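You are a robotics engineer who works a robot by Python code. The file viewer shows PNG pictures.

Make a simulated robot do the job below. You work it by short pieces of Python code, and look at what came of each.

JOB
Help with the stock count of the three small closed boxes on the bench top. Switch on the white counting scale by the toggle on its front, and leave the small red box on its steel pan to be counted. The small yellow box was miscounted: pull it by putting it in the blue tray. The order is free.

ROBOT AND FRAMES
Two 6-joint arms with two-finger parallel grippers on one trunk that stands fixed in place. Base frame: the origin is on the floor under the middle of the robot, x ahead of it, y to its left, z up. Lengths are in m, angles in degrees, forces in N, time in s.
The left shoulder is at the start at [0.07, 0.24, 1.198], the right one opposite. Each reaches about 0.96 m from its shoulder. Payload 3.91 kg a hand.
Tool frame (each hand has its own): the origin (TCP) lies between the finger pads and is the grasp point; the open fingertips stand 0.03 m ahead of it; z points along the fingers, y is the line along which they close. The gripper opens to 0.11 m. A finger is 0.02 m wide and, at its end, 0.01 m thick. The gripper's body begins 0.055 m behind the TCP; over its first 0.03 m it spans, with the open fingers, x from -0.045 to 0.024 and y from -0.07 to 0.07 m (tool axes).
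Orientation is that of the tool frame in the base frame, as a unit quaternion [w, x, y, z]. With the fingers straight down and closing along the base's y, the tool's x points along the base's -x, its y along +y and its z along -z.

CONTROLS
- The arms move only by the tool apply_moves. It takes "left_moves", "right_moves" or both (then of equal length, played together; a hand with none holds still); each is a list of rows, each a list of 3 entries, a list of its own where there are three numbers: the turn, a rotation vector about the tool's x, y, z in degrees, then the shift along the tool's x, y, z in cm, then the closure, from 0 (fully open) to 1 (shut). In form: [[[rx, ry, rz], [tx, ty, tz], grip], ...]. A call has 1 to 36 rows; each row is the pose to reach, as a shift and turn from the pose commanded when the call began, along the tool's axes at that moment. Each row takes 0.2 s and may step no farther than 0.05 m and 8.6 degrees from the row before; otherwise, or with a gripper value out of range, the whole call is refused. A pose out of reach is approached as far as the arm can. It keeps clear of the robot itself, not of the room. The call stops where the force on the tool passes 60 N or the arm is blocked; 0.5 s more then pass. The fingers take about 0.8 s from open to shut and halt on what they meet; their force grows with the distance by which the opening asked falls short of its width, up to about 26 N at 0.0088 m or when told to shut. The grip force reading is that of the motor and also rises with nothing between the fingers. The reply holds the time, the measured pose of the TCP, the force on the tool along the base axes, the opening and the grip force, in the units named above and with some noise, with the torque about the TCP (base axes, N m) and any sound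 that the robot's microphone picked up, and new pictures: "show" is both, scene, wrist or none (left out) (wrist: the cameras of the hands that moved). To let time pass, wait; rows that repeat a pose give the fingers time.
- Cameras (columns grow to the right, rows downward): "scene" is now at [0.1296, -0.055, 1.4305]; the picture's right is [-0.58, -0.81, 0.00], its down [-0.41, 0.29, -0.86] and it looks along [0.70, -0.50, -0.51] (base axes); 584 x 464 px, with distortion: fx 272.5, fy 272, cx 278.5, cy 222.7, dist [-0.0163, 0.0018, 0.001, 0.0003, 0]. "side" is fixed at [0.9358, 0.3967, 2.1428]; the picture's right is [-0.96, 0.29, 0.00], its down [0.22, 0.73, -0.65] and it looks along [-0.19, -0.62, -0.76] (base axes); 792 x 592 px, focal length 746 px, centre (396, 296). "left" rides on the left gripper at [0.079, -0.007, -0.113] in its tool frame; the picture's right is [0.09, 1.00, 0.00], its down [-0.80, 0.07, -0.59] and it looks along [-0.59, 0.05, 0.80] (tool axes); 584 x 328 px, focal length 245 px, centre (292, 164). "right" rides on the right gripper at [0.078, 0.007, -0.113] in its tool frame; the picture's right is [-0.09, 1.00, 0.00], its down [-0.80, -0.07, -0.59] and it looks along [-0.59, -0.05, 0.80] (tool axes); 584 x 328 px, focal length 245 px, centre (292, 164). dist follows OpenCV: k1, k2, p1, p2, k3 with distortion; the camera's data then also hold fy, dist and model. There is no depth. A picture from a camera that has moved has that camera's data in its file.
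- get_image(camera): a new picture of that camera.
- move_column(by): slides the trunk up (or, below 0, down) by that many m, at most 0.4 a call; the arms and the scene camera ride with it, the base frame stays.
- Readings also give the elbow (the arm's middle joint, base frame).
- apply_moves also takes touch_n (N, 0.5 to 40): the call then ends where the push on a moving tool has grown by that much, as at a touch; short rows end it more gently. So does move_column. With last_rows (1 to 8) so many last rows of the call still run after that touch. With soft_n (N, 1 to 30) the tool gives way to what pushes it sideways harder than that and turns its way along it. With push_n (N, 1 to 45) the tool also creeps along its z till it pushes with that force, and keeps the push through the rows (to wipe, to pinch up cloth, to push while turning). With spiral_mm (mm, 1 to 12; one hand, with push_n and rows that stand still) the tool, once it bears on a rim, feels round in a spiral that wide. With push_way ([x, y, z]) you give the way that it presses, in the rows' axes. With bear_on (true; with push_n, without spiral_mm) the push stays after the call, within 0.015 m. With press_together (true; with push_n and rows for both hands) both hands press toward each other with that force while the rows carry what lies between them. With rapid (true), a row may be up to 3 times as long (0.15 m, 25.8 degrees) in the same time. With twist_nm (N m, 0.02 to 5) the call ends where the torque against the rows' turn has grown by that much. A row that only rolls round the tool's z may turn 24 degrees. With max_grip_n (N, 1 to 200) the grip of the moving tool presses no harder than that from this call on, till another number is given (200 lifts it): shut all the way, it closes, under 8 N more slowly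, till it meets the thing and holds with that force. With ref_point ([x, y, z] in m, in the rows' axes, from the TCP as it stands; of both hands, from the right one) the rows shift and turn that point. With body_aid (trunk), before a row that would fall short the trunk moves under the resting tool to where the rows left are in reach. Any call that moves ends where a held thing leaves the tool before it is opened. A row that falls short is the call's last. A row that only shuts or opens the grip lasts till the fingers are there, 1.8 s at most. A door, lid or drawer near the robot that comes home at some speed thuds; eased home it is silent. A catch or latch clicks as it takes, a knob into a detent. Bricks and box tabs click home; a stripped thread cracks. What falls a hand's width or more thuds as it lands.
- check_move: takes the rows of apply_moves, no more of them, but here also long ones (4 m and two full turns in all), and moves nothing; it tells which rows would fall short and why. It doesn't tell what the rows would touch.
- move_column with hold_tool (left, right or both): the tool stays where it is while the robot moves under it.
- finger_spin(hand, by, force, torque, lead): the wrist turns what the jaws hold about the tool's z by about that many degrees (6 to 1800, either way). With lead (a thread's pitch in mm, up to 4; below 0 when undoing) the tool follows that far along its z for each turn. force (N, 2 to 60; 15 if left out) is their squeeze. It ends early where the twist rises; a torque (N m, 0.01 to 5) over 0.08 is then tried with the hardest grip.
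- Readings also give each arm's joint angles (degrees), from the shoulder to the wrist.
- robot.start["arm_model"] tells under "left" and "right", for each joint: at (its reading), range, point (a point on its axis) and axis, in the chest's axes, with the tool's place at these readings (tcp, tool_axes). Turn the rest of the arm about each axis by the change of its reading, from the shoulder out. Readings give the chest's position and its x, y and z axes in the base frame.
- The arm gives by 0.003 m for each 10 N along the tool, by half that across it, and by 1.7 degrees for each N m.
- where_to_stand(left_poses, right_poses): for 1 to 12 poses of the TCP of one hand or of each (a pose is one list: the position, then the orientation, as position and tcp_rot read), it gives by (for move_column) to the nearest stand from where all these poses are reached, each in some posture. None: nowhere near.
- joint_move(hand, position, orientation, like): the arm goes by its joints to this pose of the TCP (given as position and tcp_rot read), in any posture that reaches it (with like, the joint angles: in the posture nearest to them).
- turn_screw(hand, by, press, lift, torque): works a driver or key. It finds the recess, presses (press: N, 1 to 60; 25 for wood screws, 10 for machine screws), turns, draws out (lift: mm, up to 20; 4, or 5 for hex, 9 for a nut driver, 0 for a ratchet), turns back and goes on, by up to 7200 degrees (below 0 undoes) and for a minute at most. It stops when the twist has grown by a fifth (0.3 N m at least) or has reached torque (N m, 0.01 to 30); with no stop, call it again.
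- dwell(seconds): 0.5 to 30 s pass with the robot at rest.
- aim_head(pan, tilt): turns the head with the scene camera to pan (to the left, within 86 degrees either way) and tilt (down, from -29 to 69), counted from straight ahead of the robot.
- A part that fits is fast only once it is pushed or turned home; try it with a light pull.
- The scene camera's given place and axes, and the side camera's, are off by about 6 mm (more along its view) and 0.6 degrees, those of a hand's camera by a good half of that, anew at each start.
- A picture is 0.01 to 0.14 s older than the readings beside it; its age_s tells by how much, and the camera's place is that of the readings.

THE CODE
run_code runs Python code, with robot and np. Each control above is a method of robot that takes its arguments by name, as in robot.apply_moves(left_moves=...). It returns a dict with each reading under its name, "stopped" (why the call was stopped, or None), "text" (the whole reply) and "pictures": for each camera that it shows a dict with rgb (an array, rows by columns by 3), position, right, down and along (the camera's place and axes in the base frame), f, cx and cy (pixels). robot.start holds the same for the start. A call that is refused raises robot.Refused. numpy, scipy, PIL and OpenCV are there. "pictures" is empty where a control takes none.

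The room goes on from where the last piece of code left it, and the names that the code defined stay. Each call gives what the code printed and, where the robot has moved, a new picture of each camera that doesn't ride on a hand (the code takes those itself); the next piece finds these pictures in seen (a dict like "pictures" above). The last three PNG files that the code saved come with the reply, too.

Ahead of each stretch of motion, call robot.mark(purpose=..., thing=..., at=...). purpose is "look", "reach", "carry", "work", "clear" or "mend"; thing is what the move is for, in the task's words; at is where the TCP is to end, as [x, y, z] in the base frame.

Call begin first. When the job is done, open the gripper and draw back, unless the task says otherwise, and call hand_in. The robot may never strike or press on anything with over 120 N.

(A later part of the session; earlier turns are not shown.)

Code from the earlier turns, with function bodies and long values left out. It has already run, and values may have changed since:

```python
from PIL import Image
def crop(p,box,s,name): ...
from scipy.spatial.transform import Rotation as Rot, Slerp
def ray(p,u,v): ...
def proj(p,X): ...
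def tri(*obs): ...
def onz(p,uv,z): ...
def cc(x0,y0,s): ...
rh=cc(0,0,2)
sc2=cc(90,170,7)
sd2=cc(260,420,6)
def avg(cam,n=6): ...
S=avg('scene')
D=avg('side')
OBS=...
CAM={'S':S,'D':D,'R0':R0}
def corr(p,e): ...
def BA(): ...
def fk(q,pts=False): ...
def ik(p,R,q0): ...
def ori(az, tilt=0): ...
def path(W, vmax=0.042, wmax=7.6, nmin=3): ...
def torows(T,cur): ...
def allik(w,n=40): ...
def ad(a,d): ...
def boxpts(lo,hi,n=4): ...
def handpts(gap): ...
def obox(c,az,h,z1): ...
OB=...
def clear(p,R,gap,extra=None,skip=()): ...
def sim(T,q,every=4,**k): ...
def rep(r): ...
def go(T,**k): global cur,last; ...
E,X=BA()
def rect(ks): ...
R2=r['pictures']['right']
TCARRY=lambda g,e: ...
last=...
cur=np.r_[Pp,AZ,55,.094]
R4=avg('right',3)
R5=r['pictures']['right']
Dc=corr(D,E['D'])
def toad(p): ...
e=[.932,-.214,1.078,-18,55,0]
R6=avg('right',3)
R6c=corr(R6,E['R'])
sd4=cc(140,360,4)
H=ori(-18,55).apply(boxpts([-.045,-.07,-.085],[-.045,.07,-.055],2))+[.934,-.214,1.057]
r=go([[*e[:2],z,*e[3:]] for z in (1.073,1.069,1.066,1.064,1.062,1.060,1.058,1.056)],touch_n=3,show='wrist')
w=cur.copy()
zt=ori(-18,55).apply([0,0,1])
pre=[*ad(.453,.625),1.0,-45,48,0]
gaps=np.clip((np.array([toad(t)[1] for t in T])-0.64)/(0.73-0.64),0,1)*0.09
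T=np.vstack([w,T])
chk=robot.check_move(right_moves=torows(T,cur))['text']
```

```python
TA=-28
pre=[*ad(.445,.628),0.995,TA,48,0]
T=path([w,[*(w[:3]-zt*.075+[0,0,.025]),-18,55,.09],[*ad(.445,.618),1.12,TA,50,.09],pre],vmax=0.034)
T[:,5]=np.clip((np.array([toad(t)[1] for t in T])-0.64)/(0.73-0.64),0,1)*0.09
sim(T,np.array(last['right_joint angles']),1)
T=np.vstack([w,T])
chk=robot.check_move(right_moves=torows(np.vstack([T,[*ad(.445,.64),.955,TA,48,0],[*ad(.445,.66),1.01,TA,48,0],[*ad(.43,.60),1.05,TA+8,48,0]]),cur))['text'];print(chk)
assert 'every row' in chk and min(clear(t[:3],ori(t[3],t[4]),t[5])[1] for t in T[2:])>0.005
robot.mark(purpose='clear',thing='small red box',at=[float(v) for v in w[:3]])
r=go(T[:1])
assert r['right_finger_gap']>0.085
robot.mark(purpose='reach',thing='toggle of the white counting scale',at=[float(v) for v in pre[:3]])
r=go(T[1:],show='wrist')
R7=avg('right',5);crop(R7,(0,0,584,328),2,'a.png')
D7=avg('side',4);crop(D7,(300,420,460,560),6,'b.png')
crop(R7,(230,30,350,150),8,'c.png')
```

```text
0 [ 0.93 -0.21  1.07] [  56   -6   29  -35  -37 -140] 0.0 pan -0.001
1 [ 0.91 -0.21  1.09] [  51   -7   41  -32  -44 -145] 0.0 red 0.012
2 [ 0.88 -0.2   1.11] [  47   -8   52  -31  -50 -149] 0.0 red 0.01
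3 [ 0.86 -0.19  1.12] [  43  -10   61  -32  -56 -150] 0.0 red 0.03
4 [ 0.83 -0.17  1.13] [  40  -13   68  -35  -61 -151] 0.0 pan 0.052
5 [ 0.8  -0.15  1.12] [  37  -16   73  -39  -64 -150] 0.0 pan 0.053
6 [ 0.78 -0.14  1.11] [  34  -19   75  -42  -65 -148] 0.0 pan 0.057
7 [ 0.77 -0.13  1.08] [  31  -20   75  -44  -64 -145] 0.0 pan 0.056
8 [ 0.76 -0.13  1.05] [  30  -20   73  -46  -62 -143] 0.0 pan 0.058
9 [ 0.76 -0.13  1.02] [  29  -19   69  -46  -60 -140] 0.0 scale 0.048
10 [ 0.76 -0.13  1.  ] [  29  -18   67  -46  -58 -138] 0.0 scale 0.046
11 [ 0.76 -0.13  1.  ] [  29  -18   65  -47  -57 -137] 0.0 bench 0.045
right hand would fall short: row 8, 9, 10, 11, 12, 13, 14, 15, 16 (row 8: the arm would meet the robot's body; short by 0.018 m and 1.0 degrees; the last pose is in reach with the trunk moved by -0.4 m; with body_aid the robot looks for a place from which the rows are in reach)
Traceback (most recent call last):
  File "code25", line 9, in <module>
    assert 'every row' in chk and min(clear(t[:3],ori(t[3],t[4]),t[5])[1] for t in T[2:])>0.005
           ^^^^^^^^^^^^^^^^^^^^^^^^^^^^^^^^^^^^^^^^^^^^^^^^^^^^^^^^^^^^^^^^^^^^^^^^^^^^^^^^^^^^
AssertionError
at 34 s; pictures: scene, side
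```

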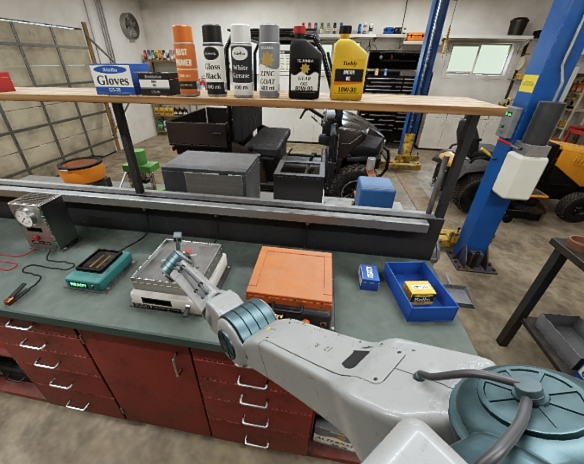

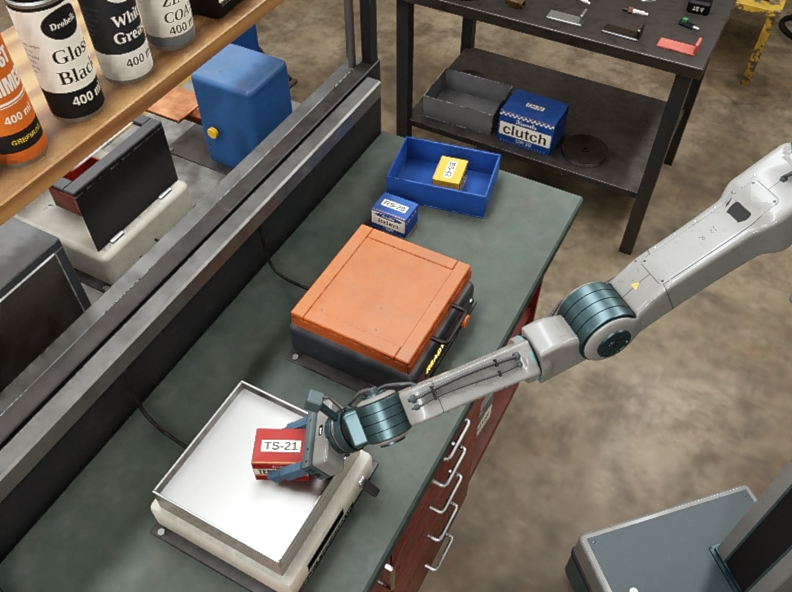

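```python
def tipw(a,d,z,az,t):  # TCP pose for the upper front edge of the shut fingertips at (a,d,z)
    return [*(np.r_[ad(a,d),z]-ori(az,t).apply([.01,0,.03])),az,t,0]
qn=np.array(last['right_joint angles'])
for az in (-30,-20,-12,-5):
    for t in (30,40,50):
        W=[tipw(.45,.66,1.04,az,t),tipw(.45,.66,.98,az,t),tipw(.45,.668,.942,az,t),tipw(.45,.688,.95,az,t),tipw(.45,.688,.99,az,t)]
        q,_=ik(np.array(W[2][:3]),ori(az,t),qn)
        print(az,t,np.round(q[:2]),clear(np.array(W[3][:3]),ori(az,t),0),robot.check_move(right_moves=torows([T[3]]+W,cur))['text'][:110])
```

```text
-30 30 [ 38. -13.] ('bench', np.float64(0.017)) every row is in reach
-30 40 [ 33. -15.] ('bench', np.float64(0.015)) right hand would fall short: row 2, 3 (row 2: the arm would meet the robot's body; short by 0.016 m and 2.0 de
-30 50 [ 30. -16.] ('bench', np.float64(0.012)) right hand would fall short: row 2, 3, 4, 5, 6 (row 2: the arm would meet the robot's body; short by 0.039 m a
-20 30 [ 36. -12.] ('bench', np.float64(0.017)) every row is in reach
-20 40 [ 31. -13.] ('bench', np.float64(0.015)) right hand would fall short: row 2, 3 (row 2: the arm would meet the robot's body; short by 0.005 m and 0.0 de
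-20 50 [ 27. -14.] ('bench', np.float64(0.012)) right hand would fall short: row 2, 3, 4 (row 2: the arm would meet the robot's body; short by 0.03 m and 1.0 
-12 30 [ 34. -11.] ('bench', np.float64(0.017)) every row is in reach
-12 40 [ 29. -12.] ('bench', np.float64(0.015)) every row is in reach
-12 50 [ 25. -12.] ('bench', np.float64(0.012)) right hand would fall short: row 2, 3 (row 2: the arm would meet the robot's body; short by 0.017 m and 1.0 de
-5 30 [34. -9.] ('bench', np.float64(0.017)) every row is in reach
-5 40 [ 29. -10.] ('bench', np.float64(0.015)) every row is in reach
-5 50 [ 25. -11.] ('bench', np.float64(0.012)) every row is in reach
at 34 s; pictures: scene, side
```

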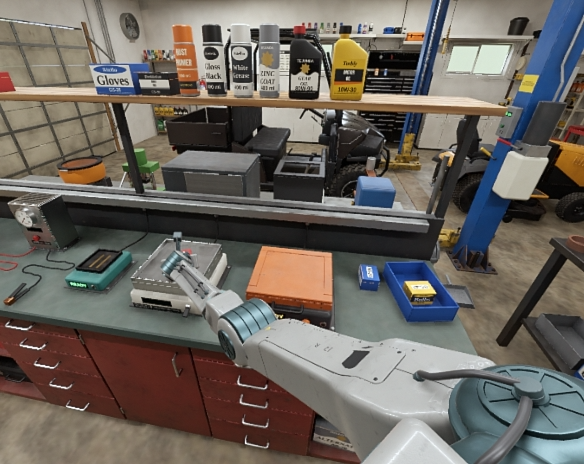

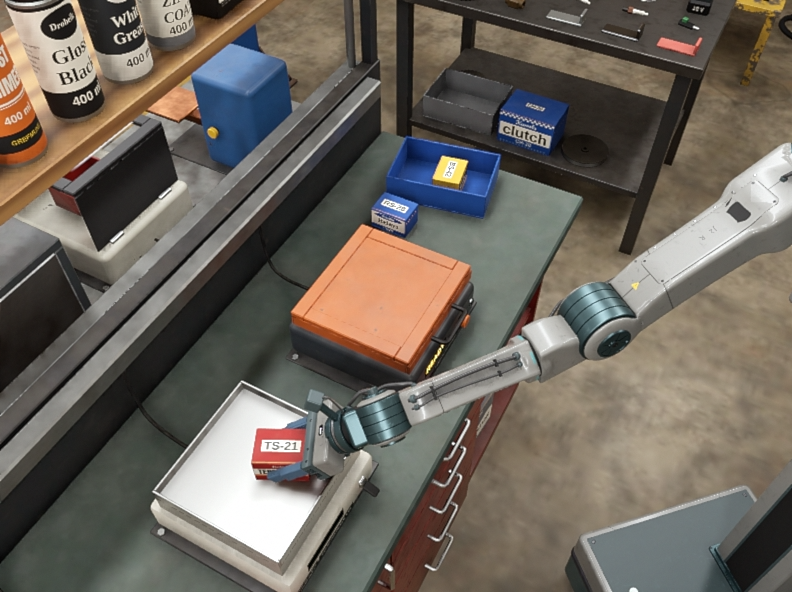

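```python
def padw(a,d,z,az,t,gap,zz=0.023):  # TCP pose that puts the pad point (0,0,zz) at (a,d,z)
    return [*(np.r_[ad(a,d),z]-ori(az,t).apply([0,0,zz])),az,t,gap]
for t in (15,20,25):
    az=-45
    pre=padw(.453,.678,1.005,az,t,.045)
    T=path([w,[*(w[:3]-zt*.07+[0,0,.04]),-20,48,.09],padw(.45,.665,1.10,az+4,t+2,.09),pre],vmax=0.034)
    W=[padw(.453,.68,.95,az,t,.045),padw(.453,.673,.97,az,t,0),padw(.453,.68,.99,az,t,0),padw(.40,.64,1.07,az,t,.045)]
    q,_=ik(np.array(W[0][:3]),ori(az,t),qn)
    print(t,len(T),np.round(q),[float(clear(x[:3],ori(x[3],x[4]),x[5])[1]) for x in T],clear(np.array(W[0][:3]),ori(az,t),.045),robot.check_move(right_moves=torows(np.vstack([T,W]),cur))['text'][:140])
```

```text
15 12 [  54.   -9.    0.   29.  -18.  -75. -124.] [-0.0, 0.013, 0.012, 0.025, 0.042, 0.053, 0.052, 0.045, 0.038, 0.039, 0.028, 0.026] ('bench', np.float64(0.018)) every row is in reach
20 11 [  51.  -11.    0.   33.  -23.  -74. -123.] [0.0, 0.012, 0.013, 0.031, 0.047, 0.052, 0.048, 0.038, 0.039, 0.029, 0.025] ('bench', np.float64(0.018)) every row is in reach
25 11 [  48.  -12.    0.   37.  -29.  -72. -122.] [0.0, 0.012, 0.012, 0.03, 0.047, 0.052, 0.048, 0.038, 0.039, 0.029, 0.025] ('bench', np.float64(0.017)) every row is in reach
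at 34 s; pictures: scene, side
```

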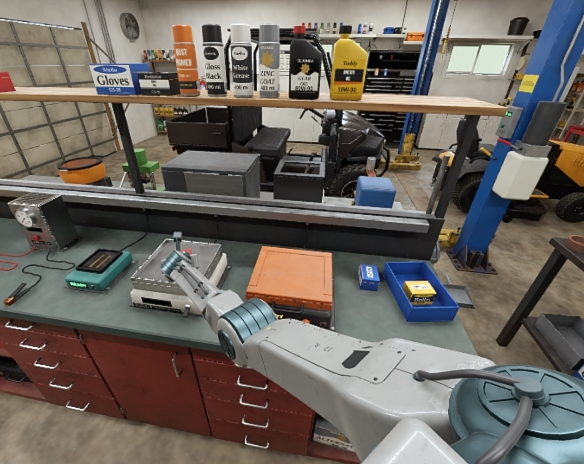

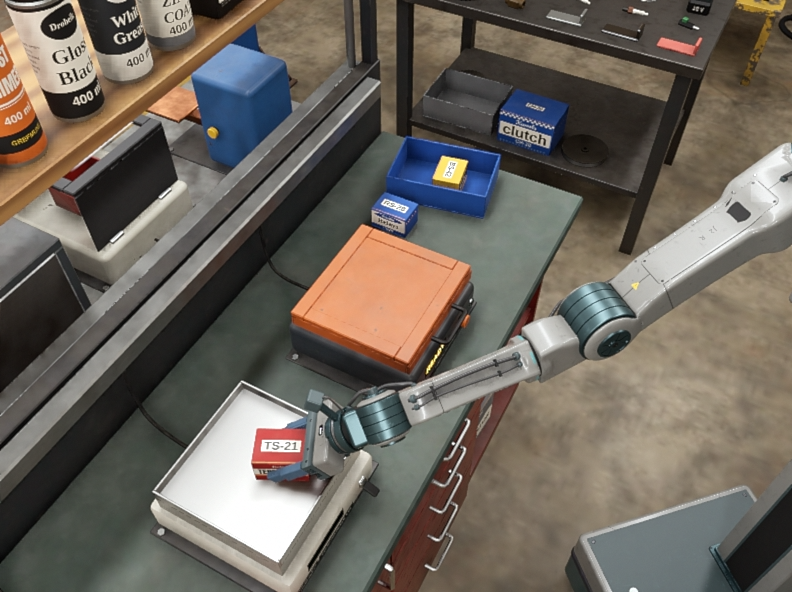

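```python
robot.mark(purpose='clear',thing='small red box',at=[float(v) for v in w[:3]])
r=go([w])
assert r['right_finger_gap']>0.085
robot.mark(purpose='reach',thing='toggle of the white counting scale',at=[float(v) for v in pre[:3]])
r=go(T,show='wrist')
R7=avg('right',5);crop(R7,(0,0,584,328),2,'a.png')
D7=avg('side',4);crop(D7,(300,420,460,560),6,'b.png')
crop(R7,(230,90,350,210),8,'c.png')
```

```text
stopped None
clock 35.1
right_position [0.9326, -0.2161, 1.0653]
right_tcp_rot [0.073, 0.877, -0.137, 0.455]
right_wrist_force [0.5, -0.3, 0.9]
right_wrist_torque [-0.02, -0.03, 0.04]
right_finger_gap 0.09
right_finger_force 0.0
right_joint angles [58.3, -5.4, 0.0, 24.4, -36.8, -34.9, -137.5]
chest position [0.0048, 0.0026, 1.4378]
left_mean force [0.1, -0.06, 0.14]
right_mean force [-0.07, -0.11, 0.22]
right joints allow a turn about the tool's z of [310.0, -30.0]
stopped None
clock 38.0
right_position [0.789, -0.1507, 1.0256]
right_tcp_rot [0.082, 0.902, -0.372, 0.201]
right_wrist_force [-0.1, 1.0, -0.2]
right_wrist_torque [-0.01, 0.04, -0.01]
right_finger_gap 0.0449
right_finger_force 0.0
right_joint angles [46.4, -12.7, 0.0, 50.1, -28.6, -81.6, -126.7]
chest position [0.0048, 0.0038, 1.437]
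right joints allow a turn about the tool's z of [290.0, -40.0]
at 38 s; pictures: scene, side, a.png, b.png, c.png
```

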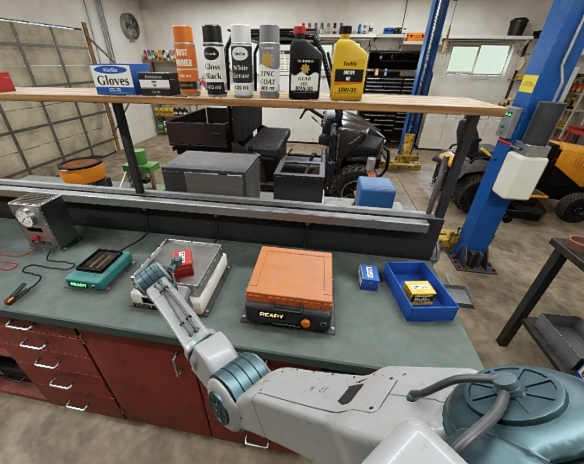

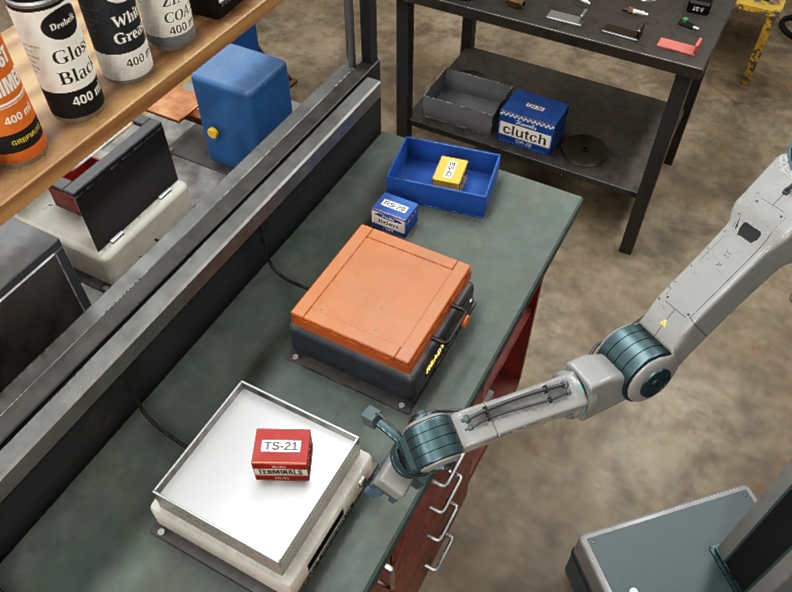

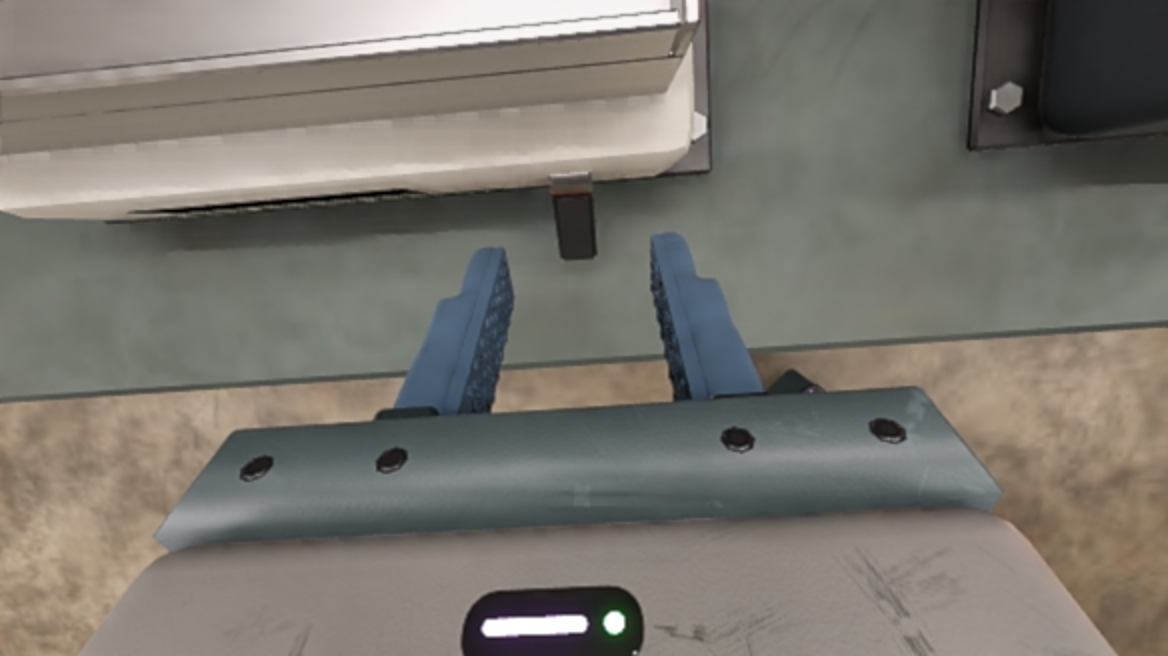

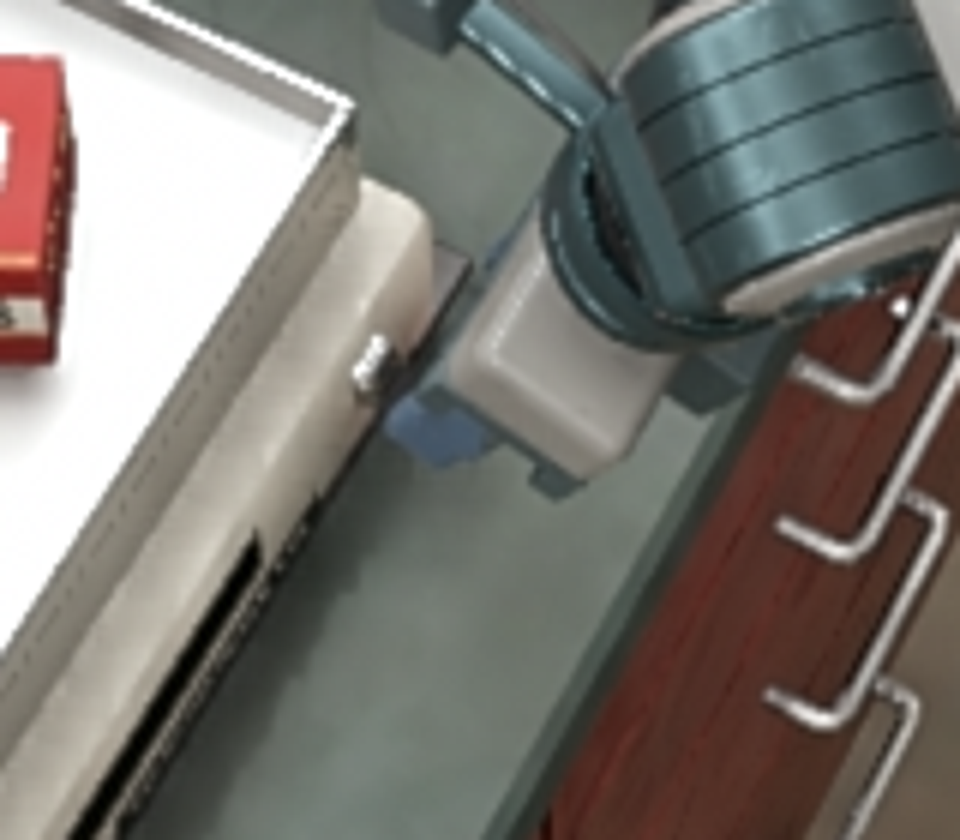

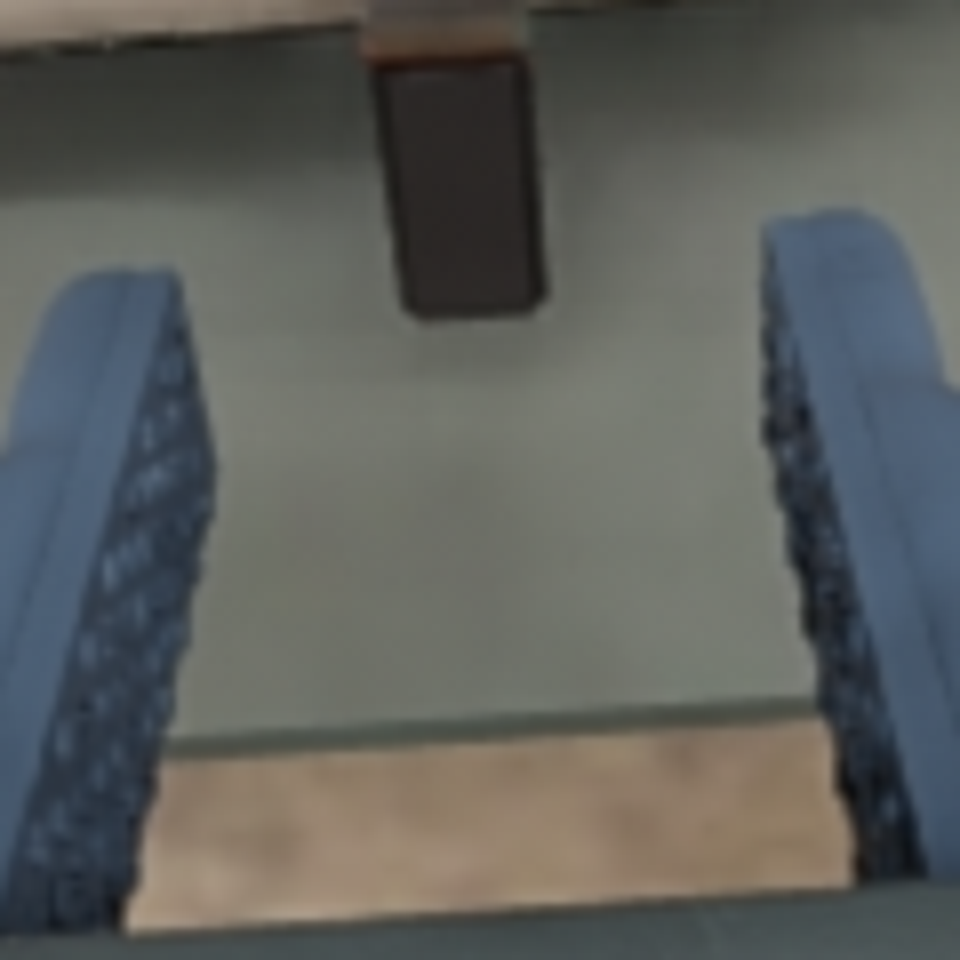

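```python
CAM.update(R7=R7,R6=R6,R4=R4,R5=R5,R2=R2)
for c,dct in dict(R7=dict(tip=(578,259),plate=(711,171),op4=(969,151),os4=(1008,97),p1=(699,20)),R6=dict(p4=(944,75),p2=(107,389)),R4=dict(r1=(507,292),r2=(665,281),t4=(864,157),t4b=(802,240)),R5=dict(t4b=(848,112),op3=(216,384),os3=(185,326)),R2=dict(r1=(220,306),r1b=(316,216),b4=(906,324))).items():
    for k,uv in dct.items():OBS[k][c]=rh(*uv)
OBS['hinge']=dict(S=sc2(586,551),D=sd2(617,366),R7=rh(571,183))
E,X=BA()
for k in('tip','hinge','plate','op4','p1','t4b'):print(k,toad(X[k]))
R7c=corr(R7,E['R']);Rm=Rot.from_quat(np.roll(last['right_tcp_rot'],-1))
print((proj(R7c,Rm.apply([[.01,-.0225,.03],[-.01,-.0225,.03],[.01,.0225,.03],[-.01,.0225,.03]])+last['right_position'])+.5)*2)
print('tcp',toad(last['right_position']),toad(cur))
for uv,z in(((560,258),X['tip'][2]),((597,256),X['tip'][2]),((553,196),.963),((592,194),.963),((571,183),X['hinge'][2]),((571,174),X['hinge'][2])):print(toad(onz(R7c,rh(*uv),z)))
crop(S,(160,238,190,266),30,'a.png');crop(D,(352,468,388,504),26,'b.png');crop(R7,(262,78,312,138),16,'c.png')
```

```text
rms 0.5735095817078548 max 1.9676201533431008
S [-0.0007 -0.0018 -0.0152] [-0.2912  0.3358 -0.0124]
D [-0.0004 -0.0023 -0.0065] [-0.0263  0.023  -0.0032]
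R [ 0.0003 -0.0026  0.0018] [-0.3566  0.1963  0.0691]
tip [0.4569 0.6766 0.951 ]
hinge [0.4563 0.7063 0.9681]
plate [0.3939 0.7103 0.9227]
op4 [0.2787 0.7095 0.9227]
p1 [0.4221 0.7304 1.0454]
t4b [-0.281   0.8029  0.9219]
[[514.3922 243.6659]
 [524.5638 295.8893]
 [655.3457 231.9634]
 [655.5143 285.7419]]
tcp [0.4513 0.6645 1.0256] [0.453  0.6683 1.0258]
[0.4645 0.6775 0.951 ]
[0.4487 0.6772 0.951 ]
[0.464  0.7024 0.963 ]
[0.4487 0.702  0.963 ]
[0.4562 0.7063 0.9681]
[0.456  0.7096 0.9681]
at 38 s; pictures: a.png, b.png, c.png
```

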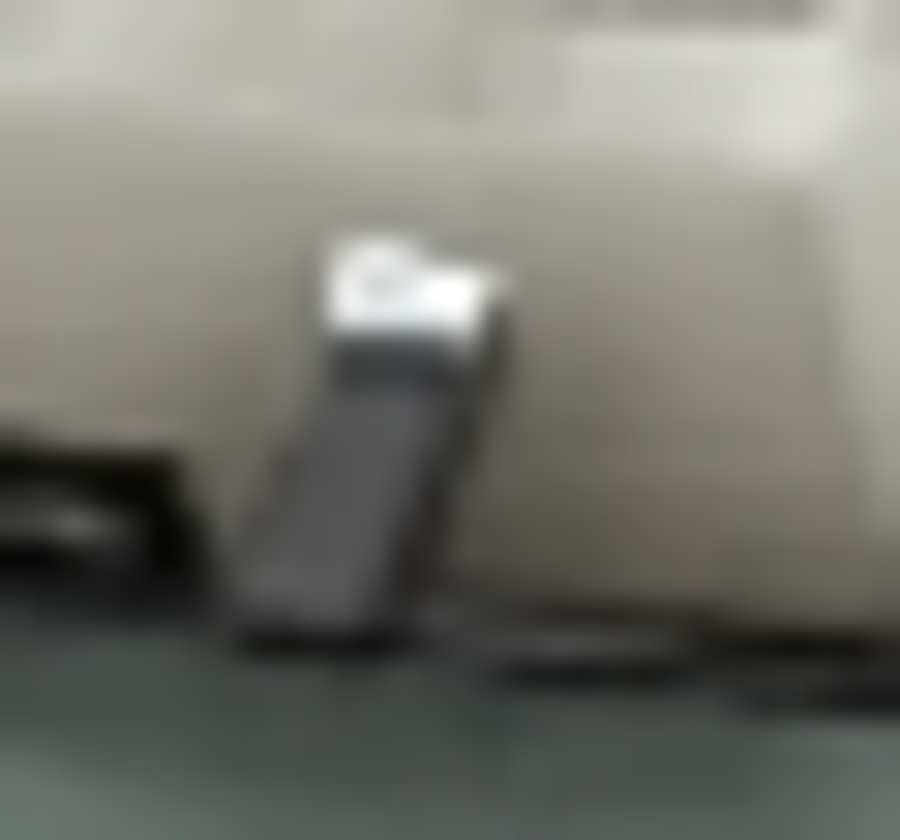

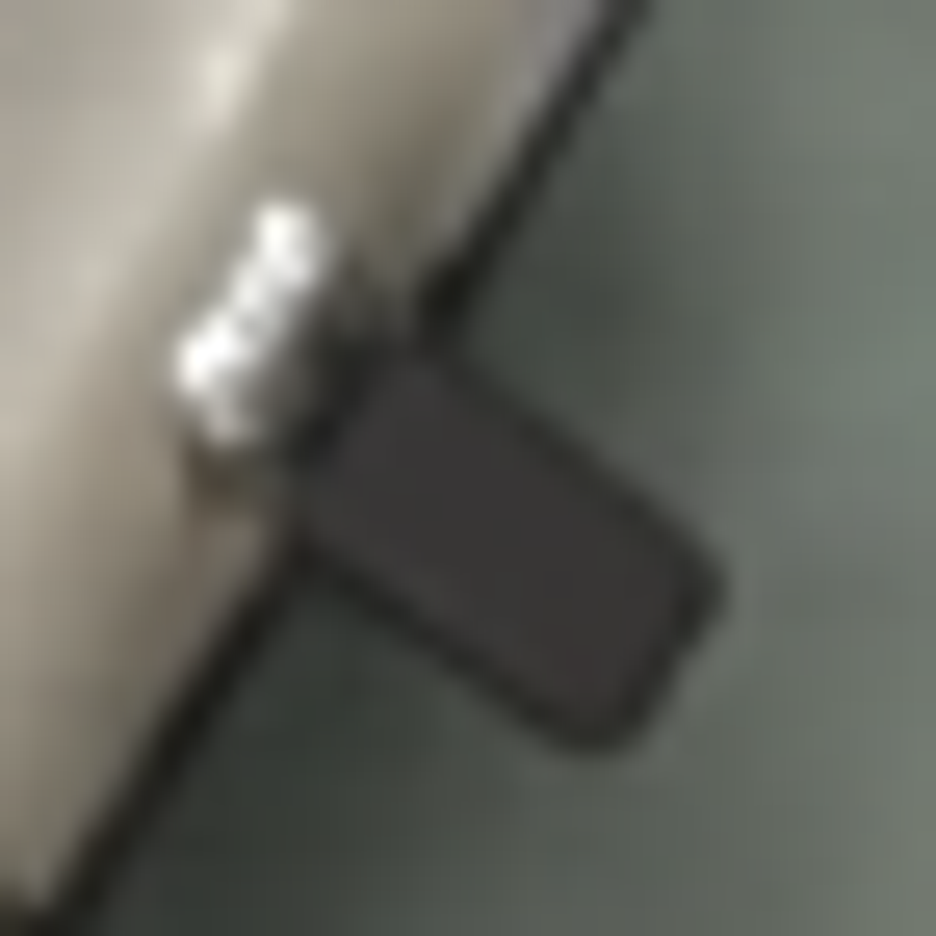

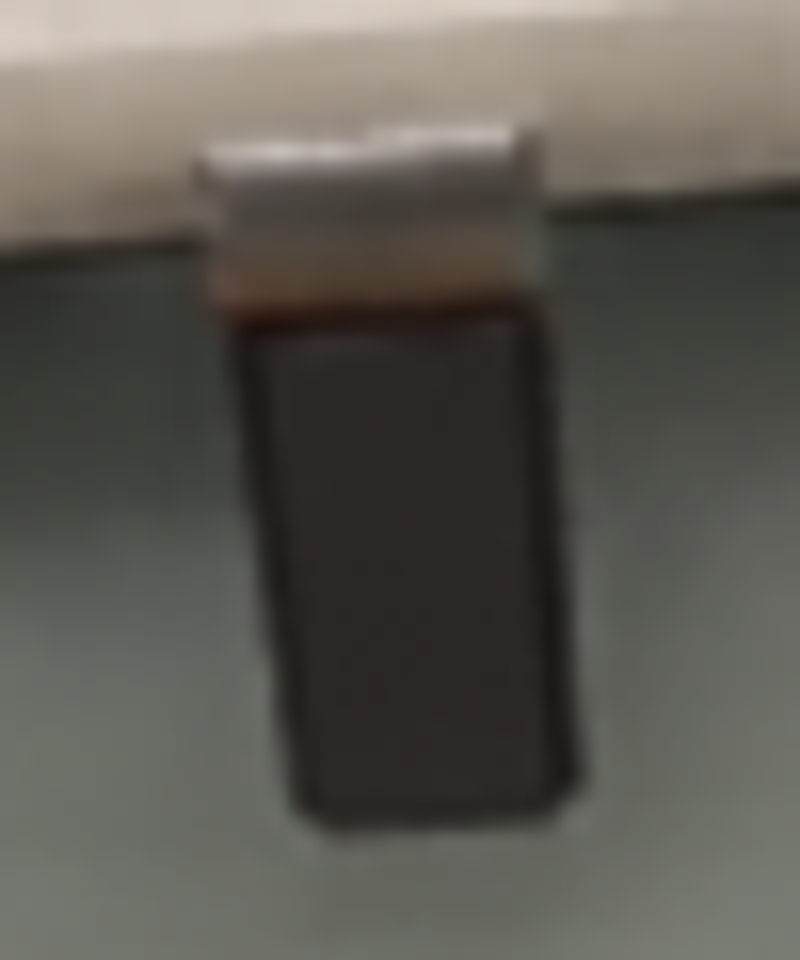

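```python
cur[:3]=(np.array(last['right_position'])+cur[:3])/2
gp=padw(.454,.679,.952,-45,25,.036,0.021)
robot.mark(purpose='reach',thing='toggle of the white counting scale',at=[float(v) for v in gp[:3]])
r=go(path([cur,gp],vmax=0.02),show='wrist')
print(toad(r['right_position']),toad(gp))
R8=avg('right',4);crop(R8,(0,0,584,328),2,'a.png');crop(R8,(230,60,350,180),8,'c.png')
for k in('tip','hinge','plate'):print(k,(proj(corr(R8,E['R']),X[k])[0]+.5)*2)
```

```text
stopped None
clock 40.1
right_position [0.7943, -0.1524, 0.972]
right_tcp_rot [0.084, 0.902, -0.372, 0.201]
right_wrist_force [0.1, -1.0, 0.3]
right_wrist_torque [-0.01, 0.02, 0.0]
right_finger_gap 0.037
right_finger_force 0.0
right_joint angles [47.8, -11.7, 0.0, 38.9, -28.9, -73.0, -122.3]
chest position [0.0048, 0.0036, 1.437]
right joints allow a turn about the tool's z of [290.0, -50.0]
[0.4539 0.6694 0.972 ] [0.454  0.6701 0.971 ]
tip [574.7764 289.4098]
hinge [564.9543 189.4507]
plate [746.8107 173.0765]
at 40 s; pictures: scene, side, a.png, c.png
```

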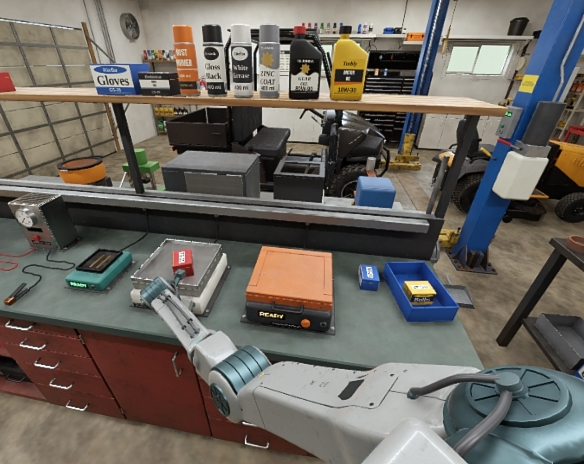

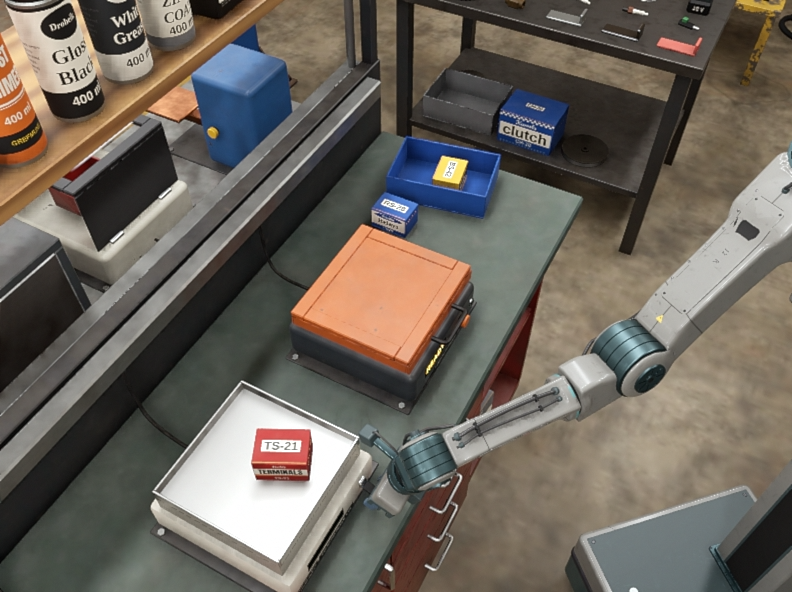

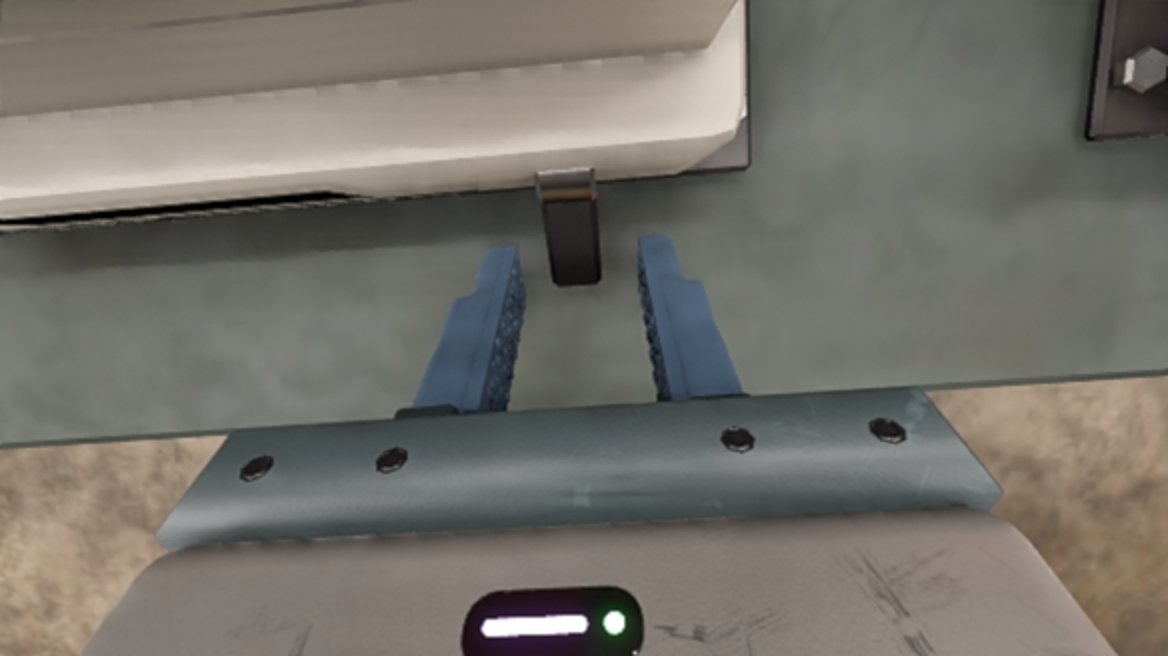

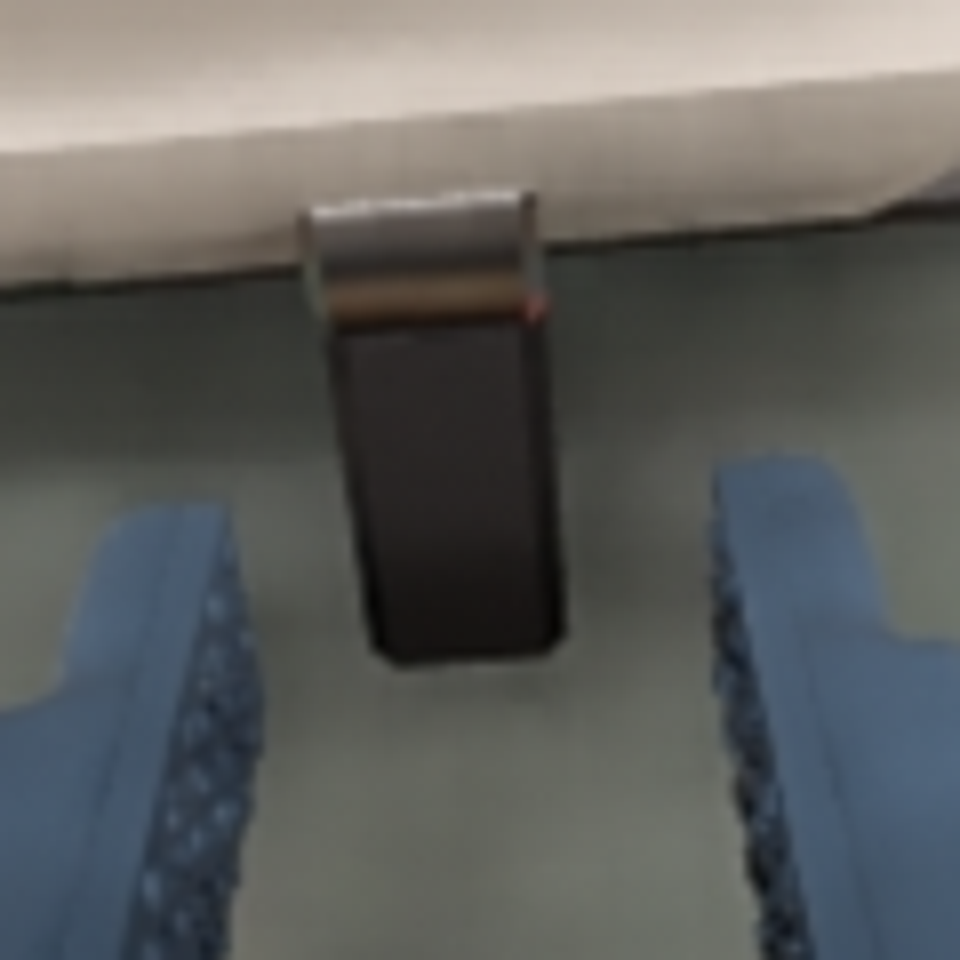

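```python
a0,d0,z0=.4552,.680,.952
rad=0.027;ph0=-26
arc=[padw(a0,d0-rad*(np.cos(np.radians(p))-np.cos(np.radians(ph0))),z0+rad*(np.sin(np.radians(p))-np.sin(np.radians(ph0))),-45,25,0,0.021) for p in(-20,-12,-4,4,12,18,23,26)]
robot.mark(purpose='work',thing='toggle of the white counting scale',at=[float(v) for v in arc[-1][:3]])
g0=padw(a0,d0,z0,-45,25,0.03,0.021)
r=go([g0,[*g0[:5],0]],max_grip_n=10)
if 0.010<r['right_finger_gap']<0.02 and np.linalg.norm(r['right_wrist_force'])<12:
    r=go(arc,touch_n=10,show='wrist');print(r['text'][-300:])
print(toad(r['right_position']))
R9=avg('right',3);crop(R9,(0,0,584,328),2,'a.png')
crop(avg('side',3),(280,440,420,592),6,'b.png')
```

```text
stopped None
clock 41.8
right_position [0.7961, -0.1522, 0.9734]
right_tcp_rot [0.083, 0.902, -0.373, 0.199]
right_wrist_force [-1.2, -1.2, -0.3]
right_wrist_torque [0.03, 0.02, -0.05]
right_finger_gap 0.0158
right_finger_force 10.8
right_joint angles [48.5, -11.6, 0.0, 37.6, -28.7, -72.7, -121.9]
chest position [0.0038, 0.003, 1.4376]
right joints allow a turn about the tool's z of [290.0, -50.0]
stopped None
clock 43.8
right_position [0.7975, -0.1522, 0.9936]
right_tcp_rot [0.083, 0.903, -0.373, 0.196]
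right_wrist_force [-2.7, -2.2, -2.8]
right_wrist_torque [0.15, 0.13, 0.0]
right_finger_gap 0.0164
right_finger_force 10.3
right_joint angles [48.1, -11.9, 0.0, 42.1, -28.2, -76.5, -124.0]
chest position [0.0033, 0.0025, 1.4383]
right joints allow a turn about the tool's z of [290.0, -40.0]
ht_elbow: [0.3807, -0.155, 1.1855]
right joints allow a turn about the tool's z of: [290.0, -40.0]
trunk travel left (down, up): [-0.934, 0.006]
chest position: [0.0033, 0.0025, 1.4383]
chest axes: [[1.0, -0.0001, -0.0029], [0.0001, 1.0, -0.0014], [0.0029, 0.0014, 1.0]]
head pan, tilt: [-35.5, 30.4]
[0.4563 0.6715 0.9936]
at 44 s; pictures: scene, side, a.png, b.png
```

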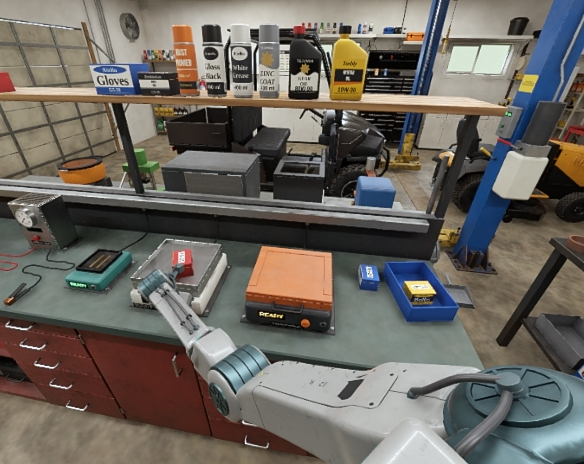

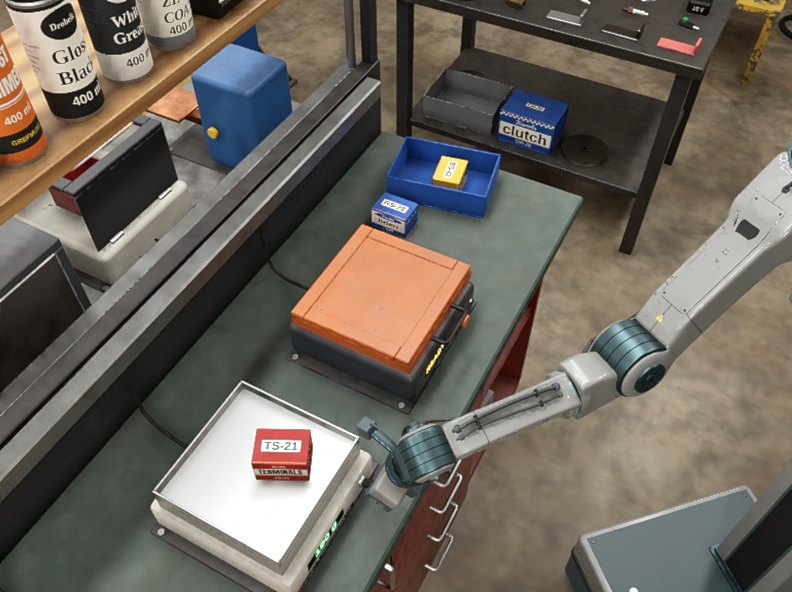

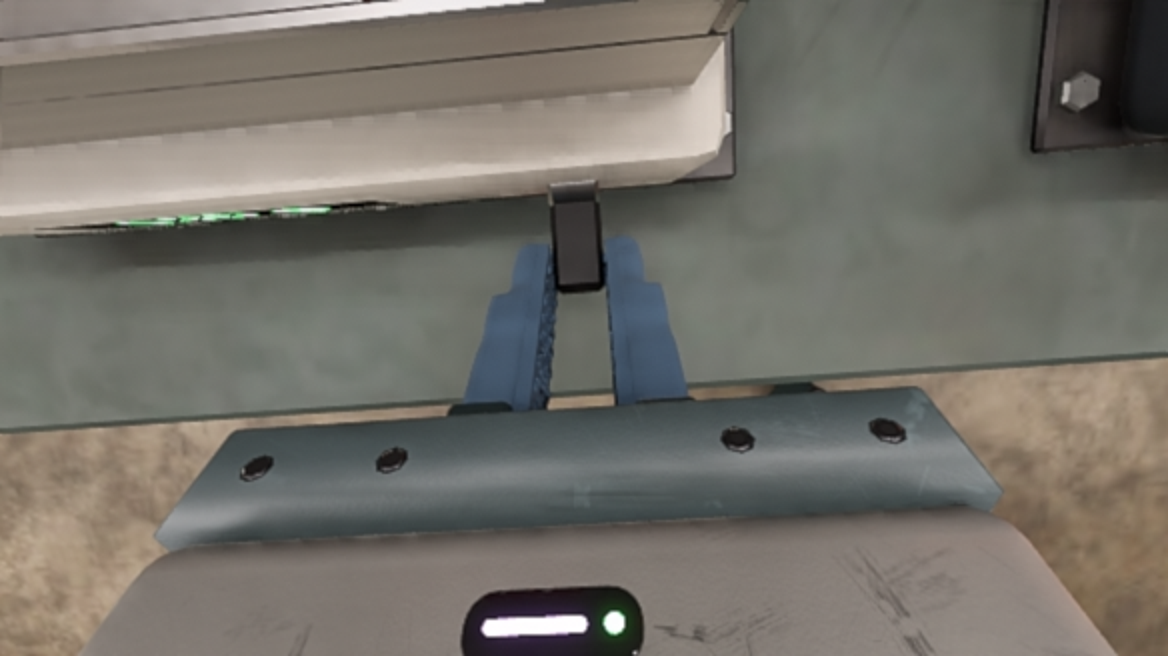

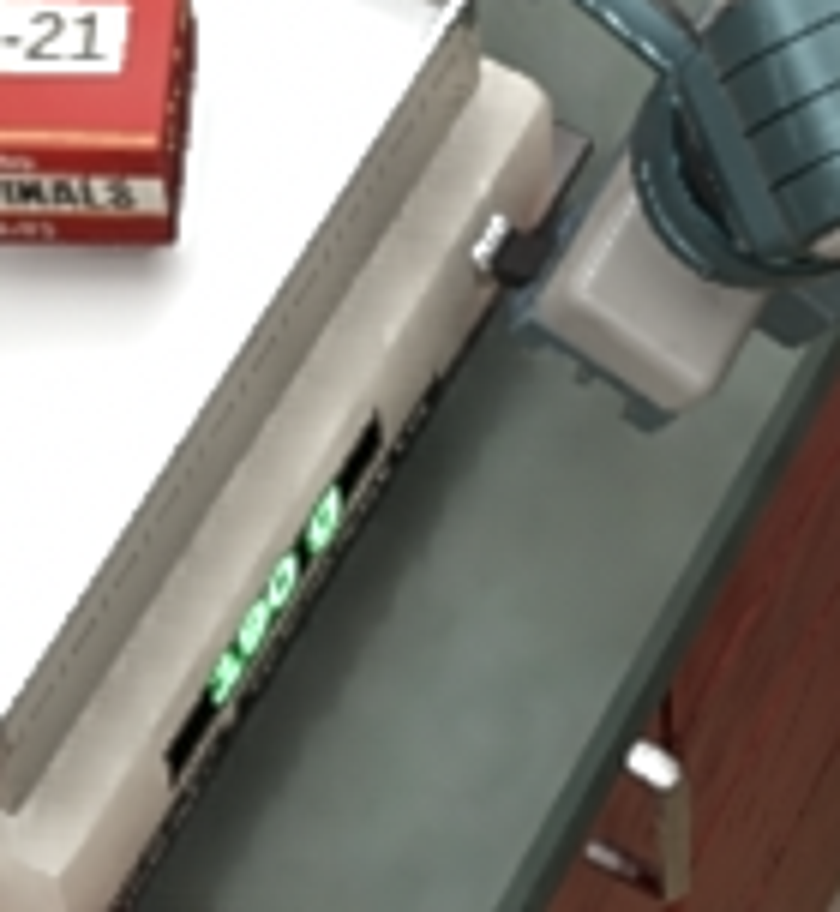

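```python
w=cur.copy();w[5]=0.04
end=[*ad(.32,.61),1.17,-38,25,.11]
T=np.vstack([w,path([w,[*ad(.45,.64),1.08,-45,25,.09],end],vmax=0.036)])
chk=robot.check_move(right_moves=torows(T,cur))['text'];print(chk,[clear(x[:3],ori(x[3],x[4]),x[5]) for x in T])
assert 'every row' in chk
robot.mark(purpose='clear',thing='toggle of the white counting scale',at=[float(v) for v in end[:3]])
r=go(T,max_grip_n=200)
Sf=avg('scene',4);Df=avg('side',4)
crop(Sf,(110,220,250,330),7,'a.png');crop(Df,(140,360,420,592),4,'b.png')
Image.fromarray(np.hstack([D['rgb'][120:420,280:550],Df['rgb'][120:420,280:550]])).resize((1350,750),Image.BICUBIC).save('c.png')
```

```text
every row is in reach [('scale', np.float64(0.022)), ('scale', np.float64(0.027)), ('scale', np.float64(0.036)), ('scale', np.float64(0.059)), ('pan', np.float64(0.071)), ('pan', np.float64(0.089)), ('orange', np.float64(0.106)), ('orange', np.float64(0.112)), ('orange', np.float64(0.12)), ('orange', np.float64(0.125))]
stopped None
clock 47.2
right_position [0.6571, -0.2042, 1.1713]
right_tcp_rot [0.07, 0.922, -0.319, 0.206]
right_wrist_force [0.1, 0.1, 0.3]
right_wrist_torque [-0.04, 0.01, 0.0]
right_finger_gap 0.1091
right_finger_force 0.1
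right_joint angles [34.1, -12.6, 0.0, 98.3, -29.2, -110.5, -152.3]
chest position [0.0033, 0.0027, 1.4384]
right joints allow a turn about the tool's z of [320.0, -20.0]
heard click
at 47 s; pictures: scene, side, a.png, b.png, c.png
```

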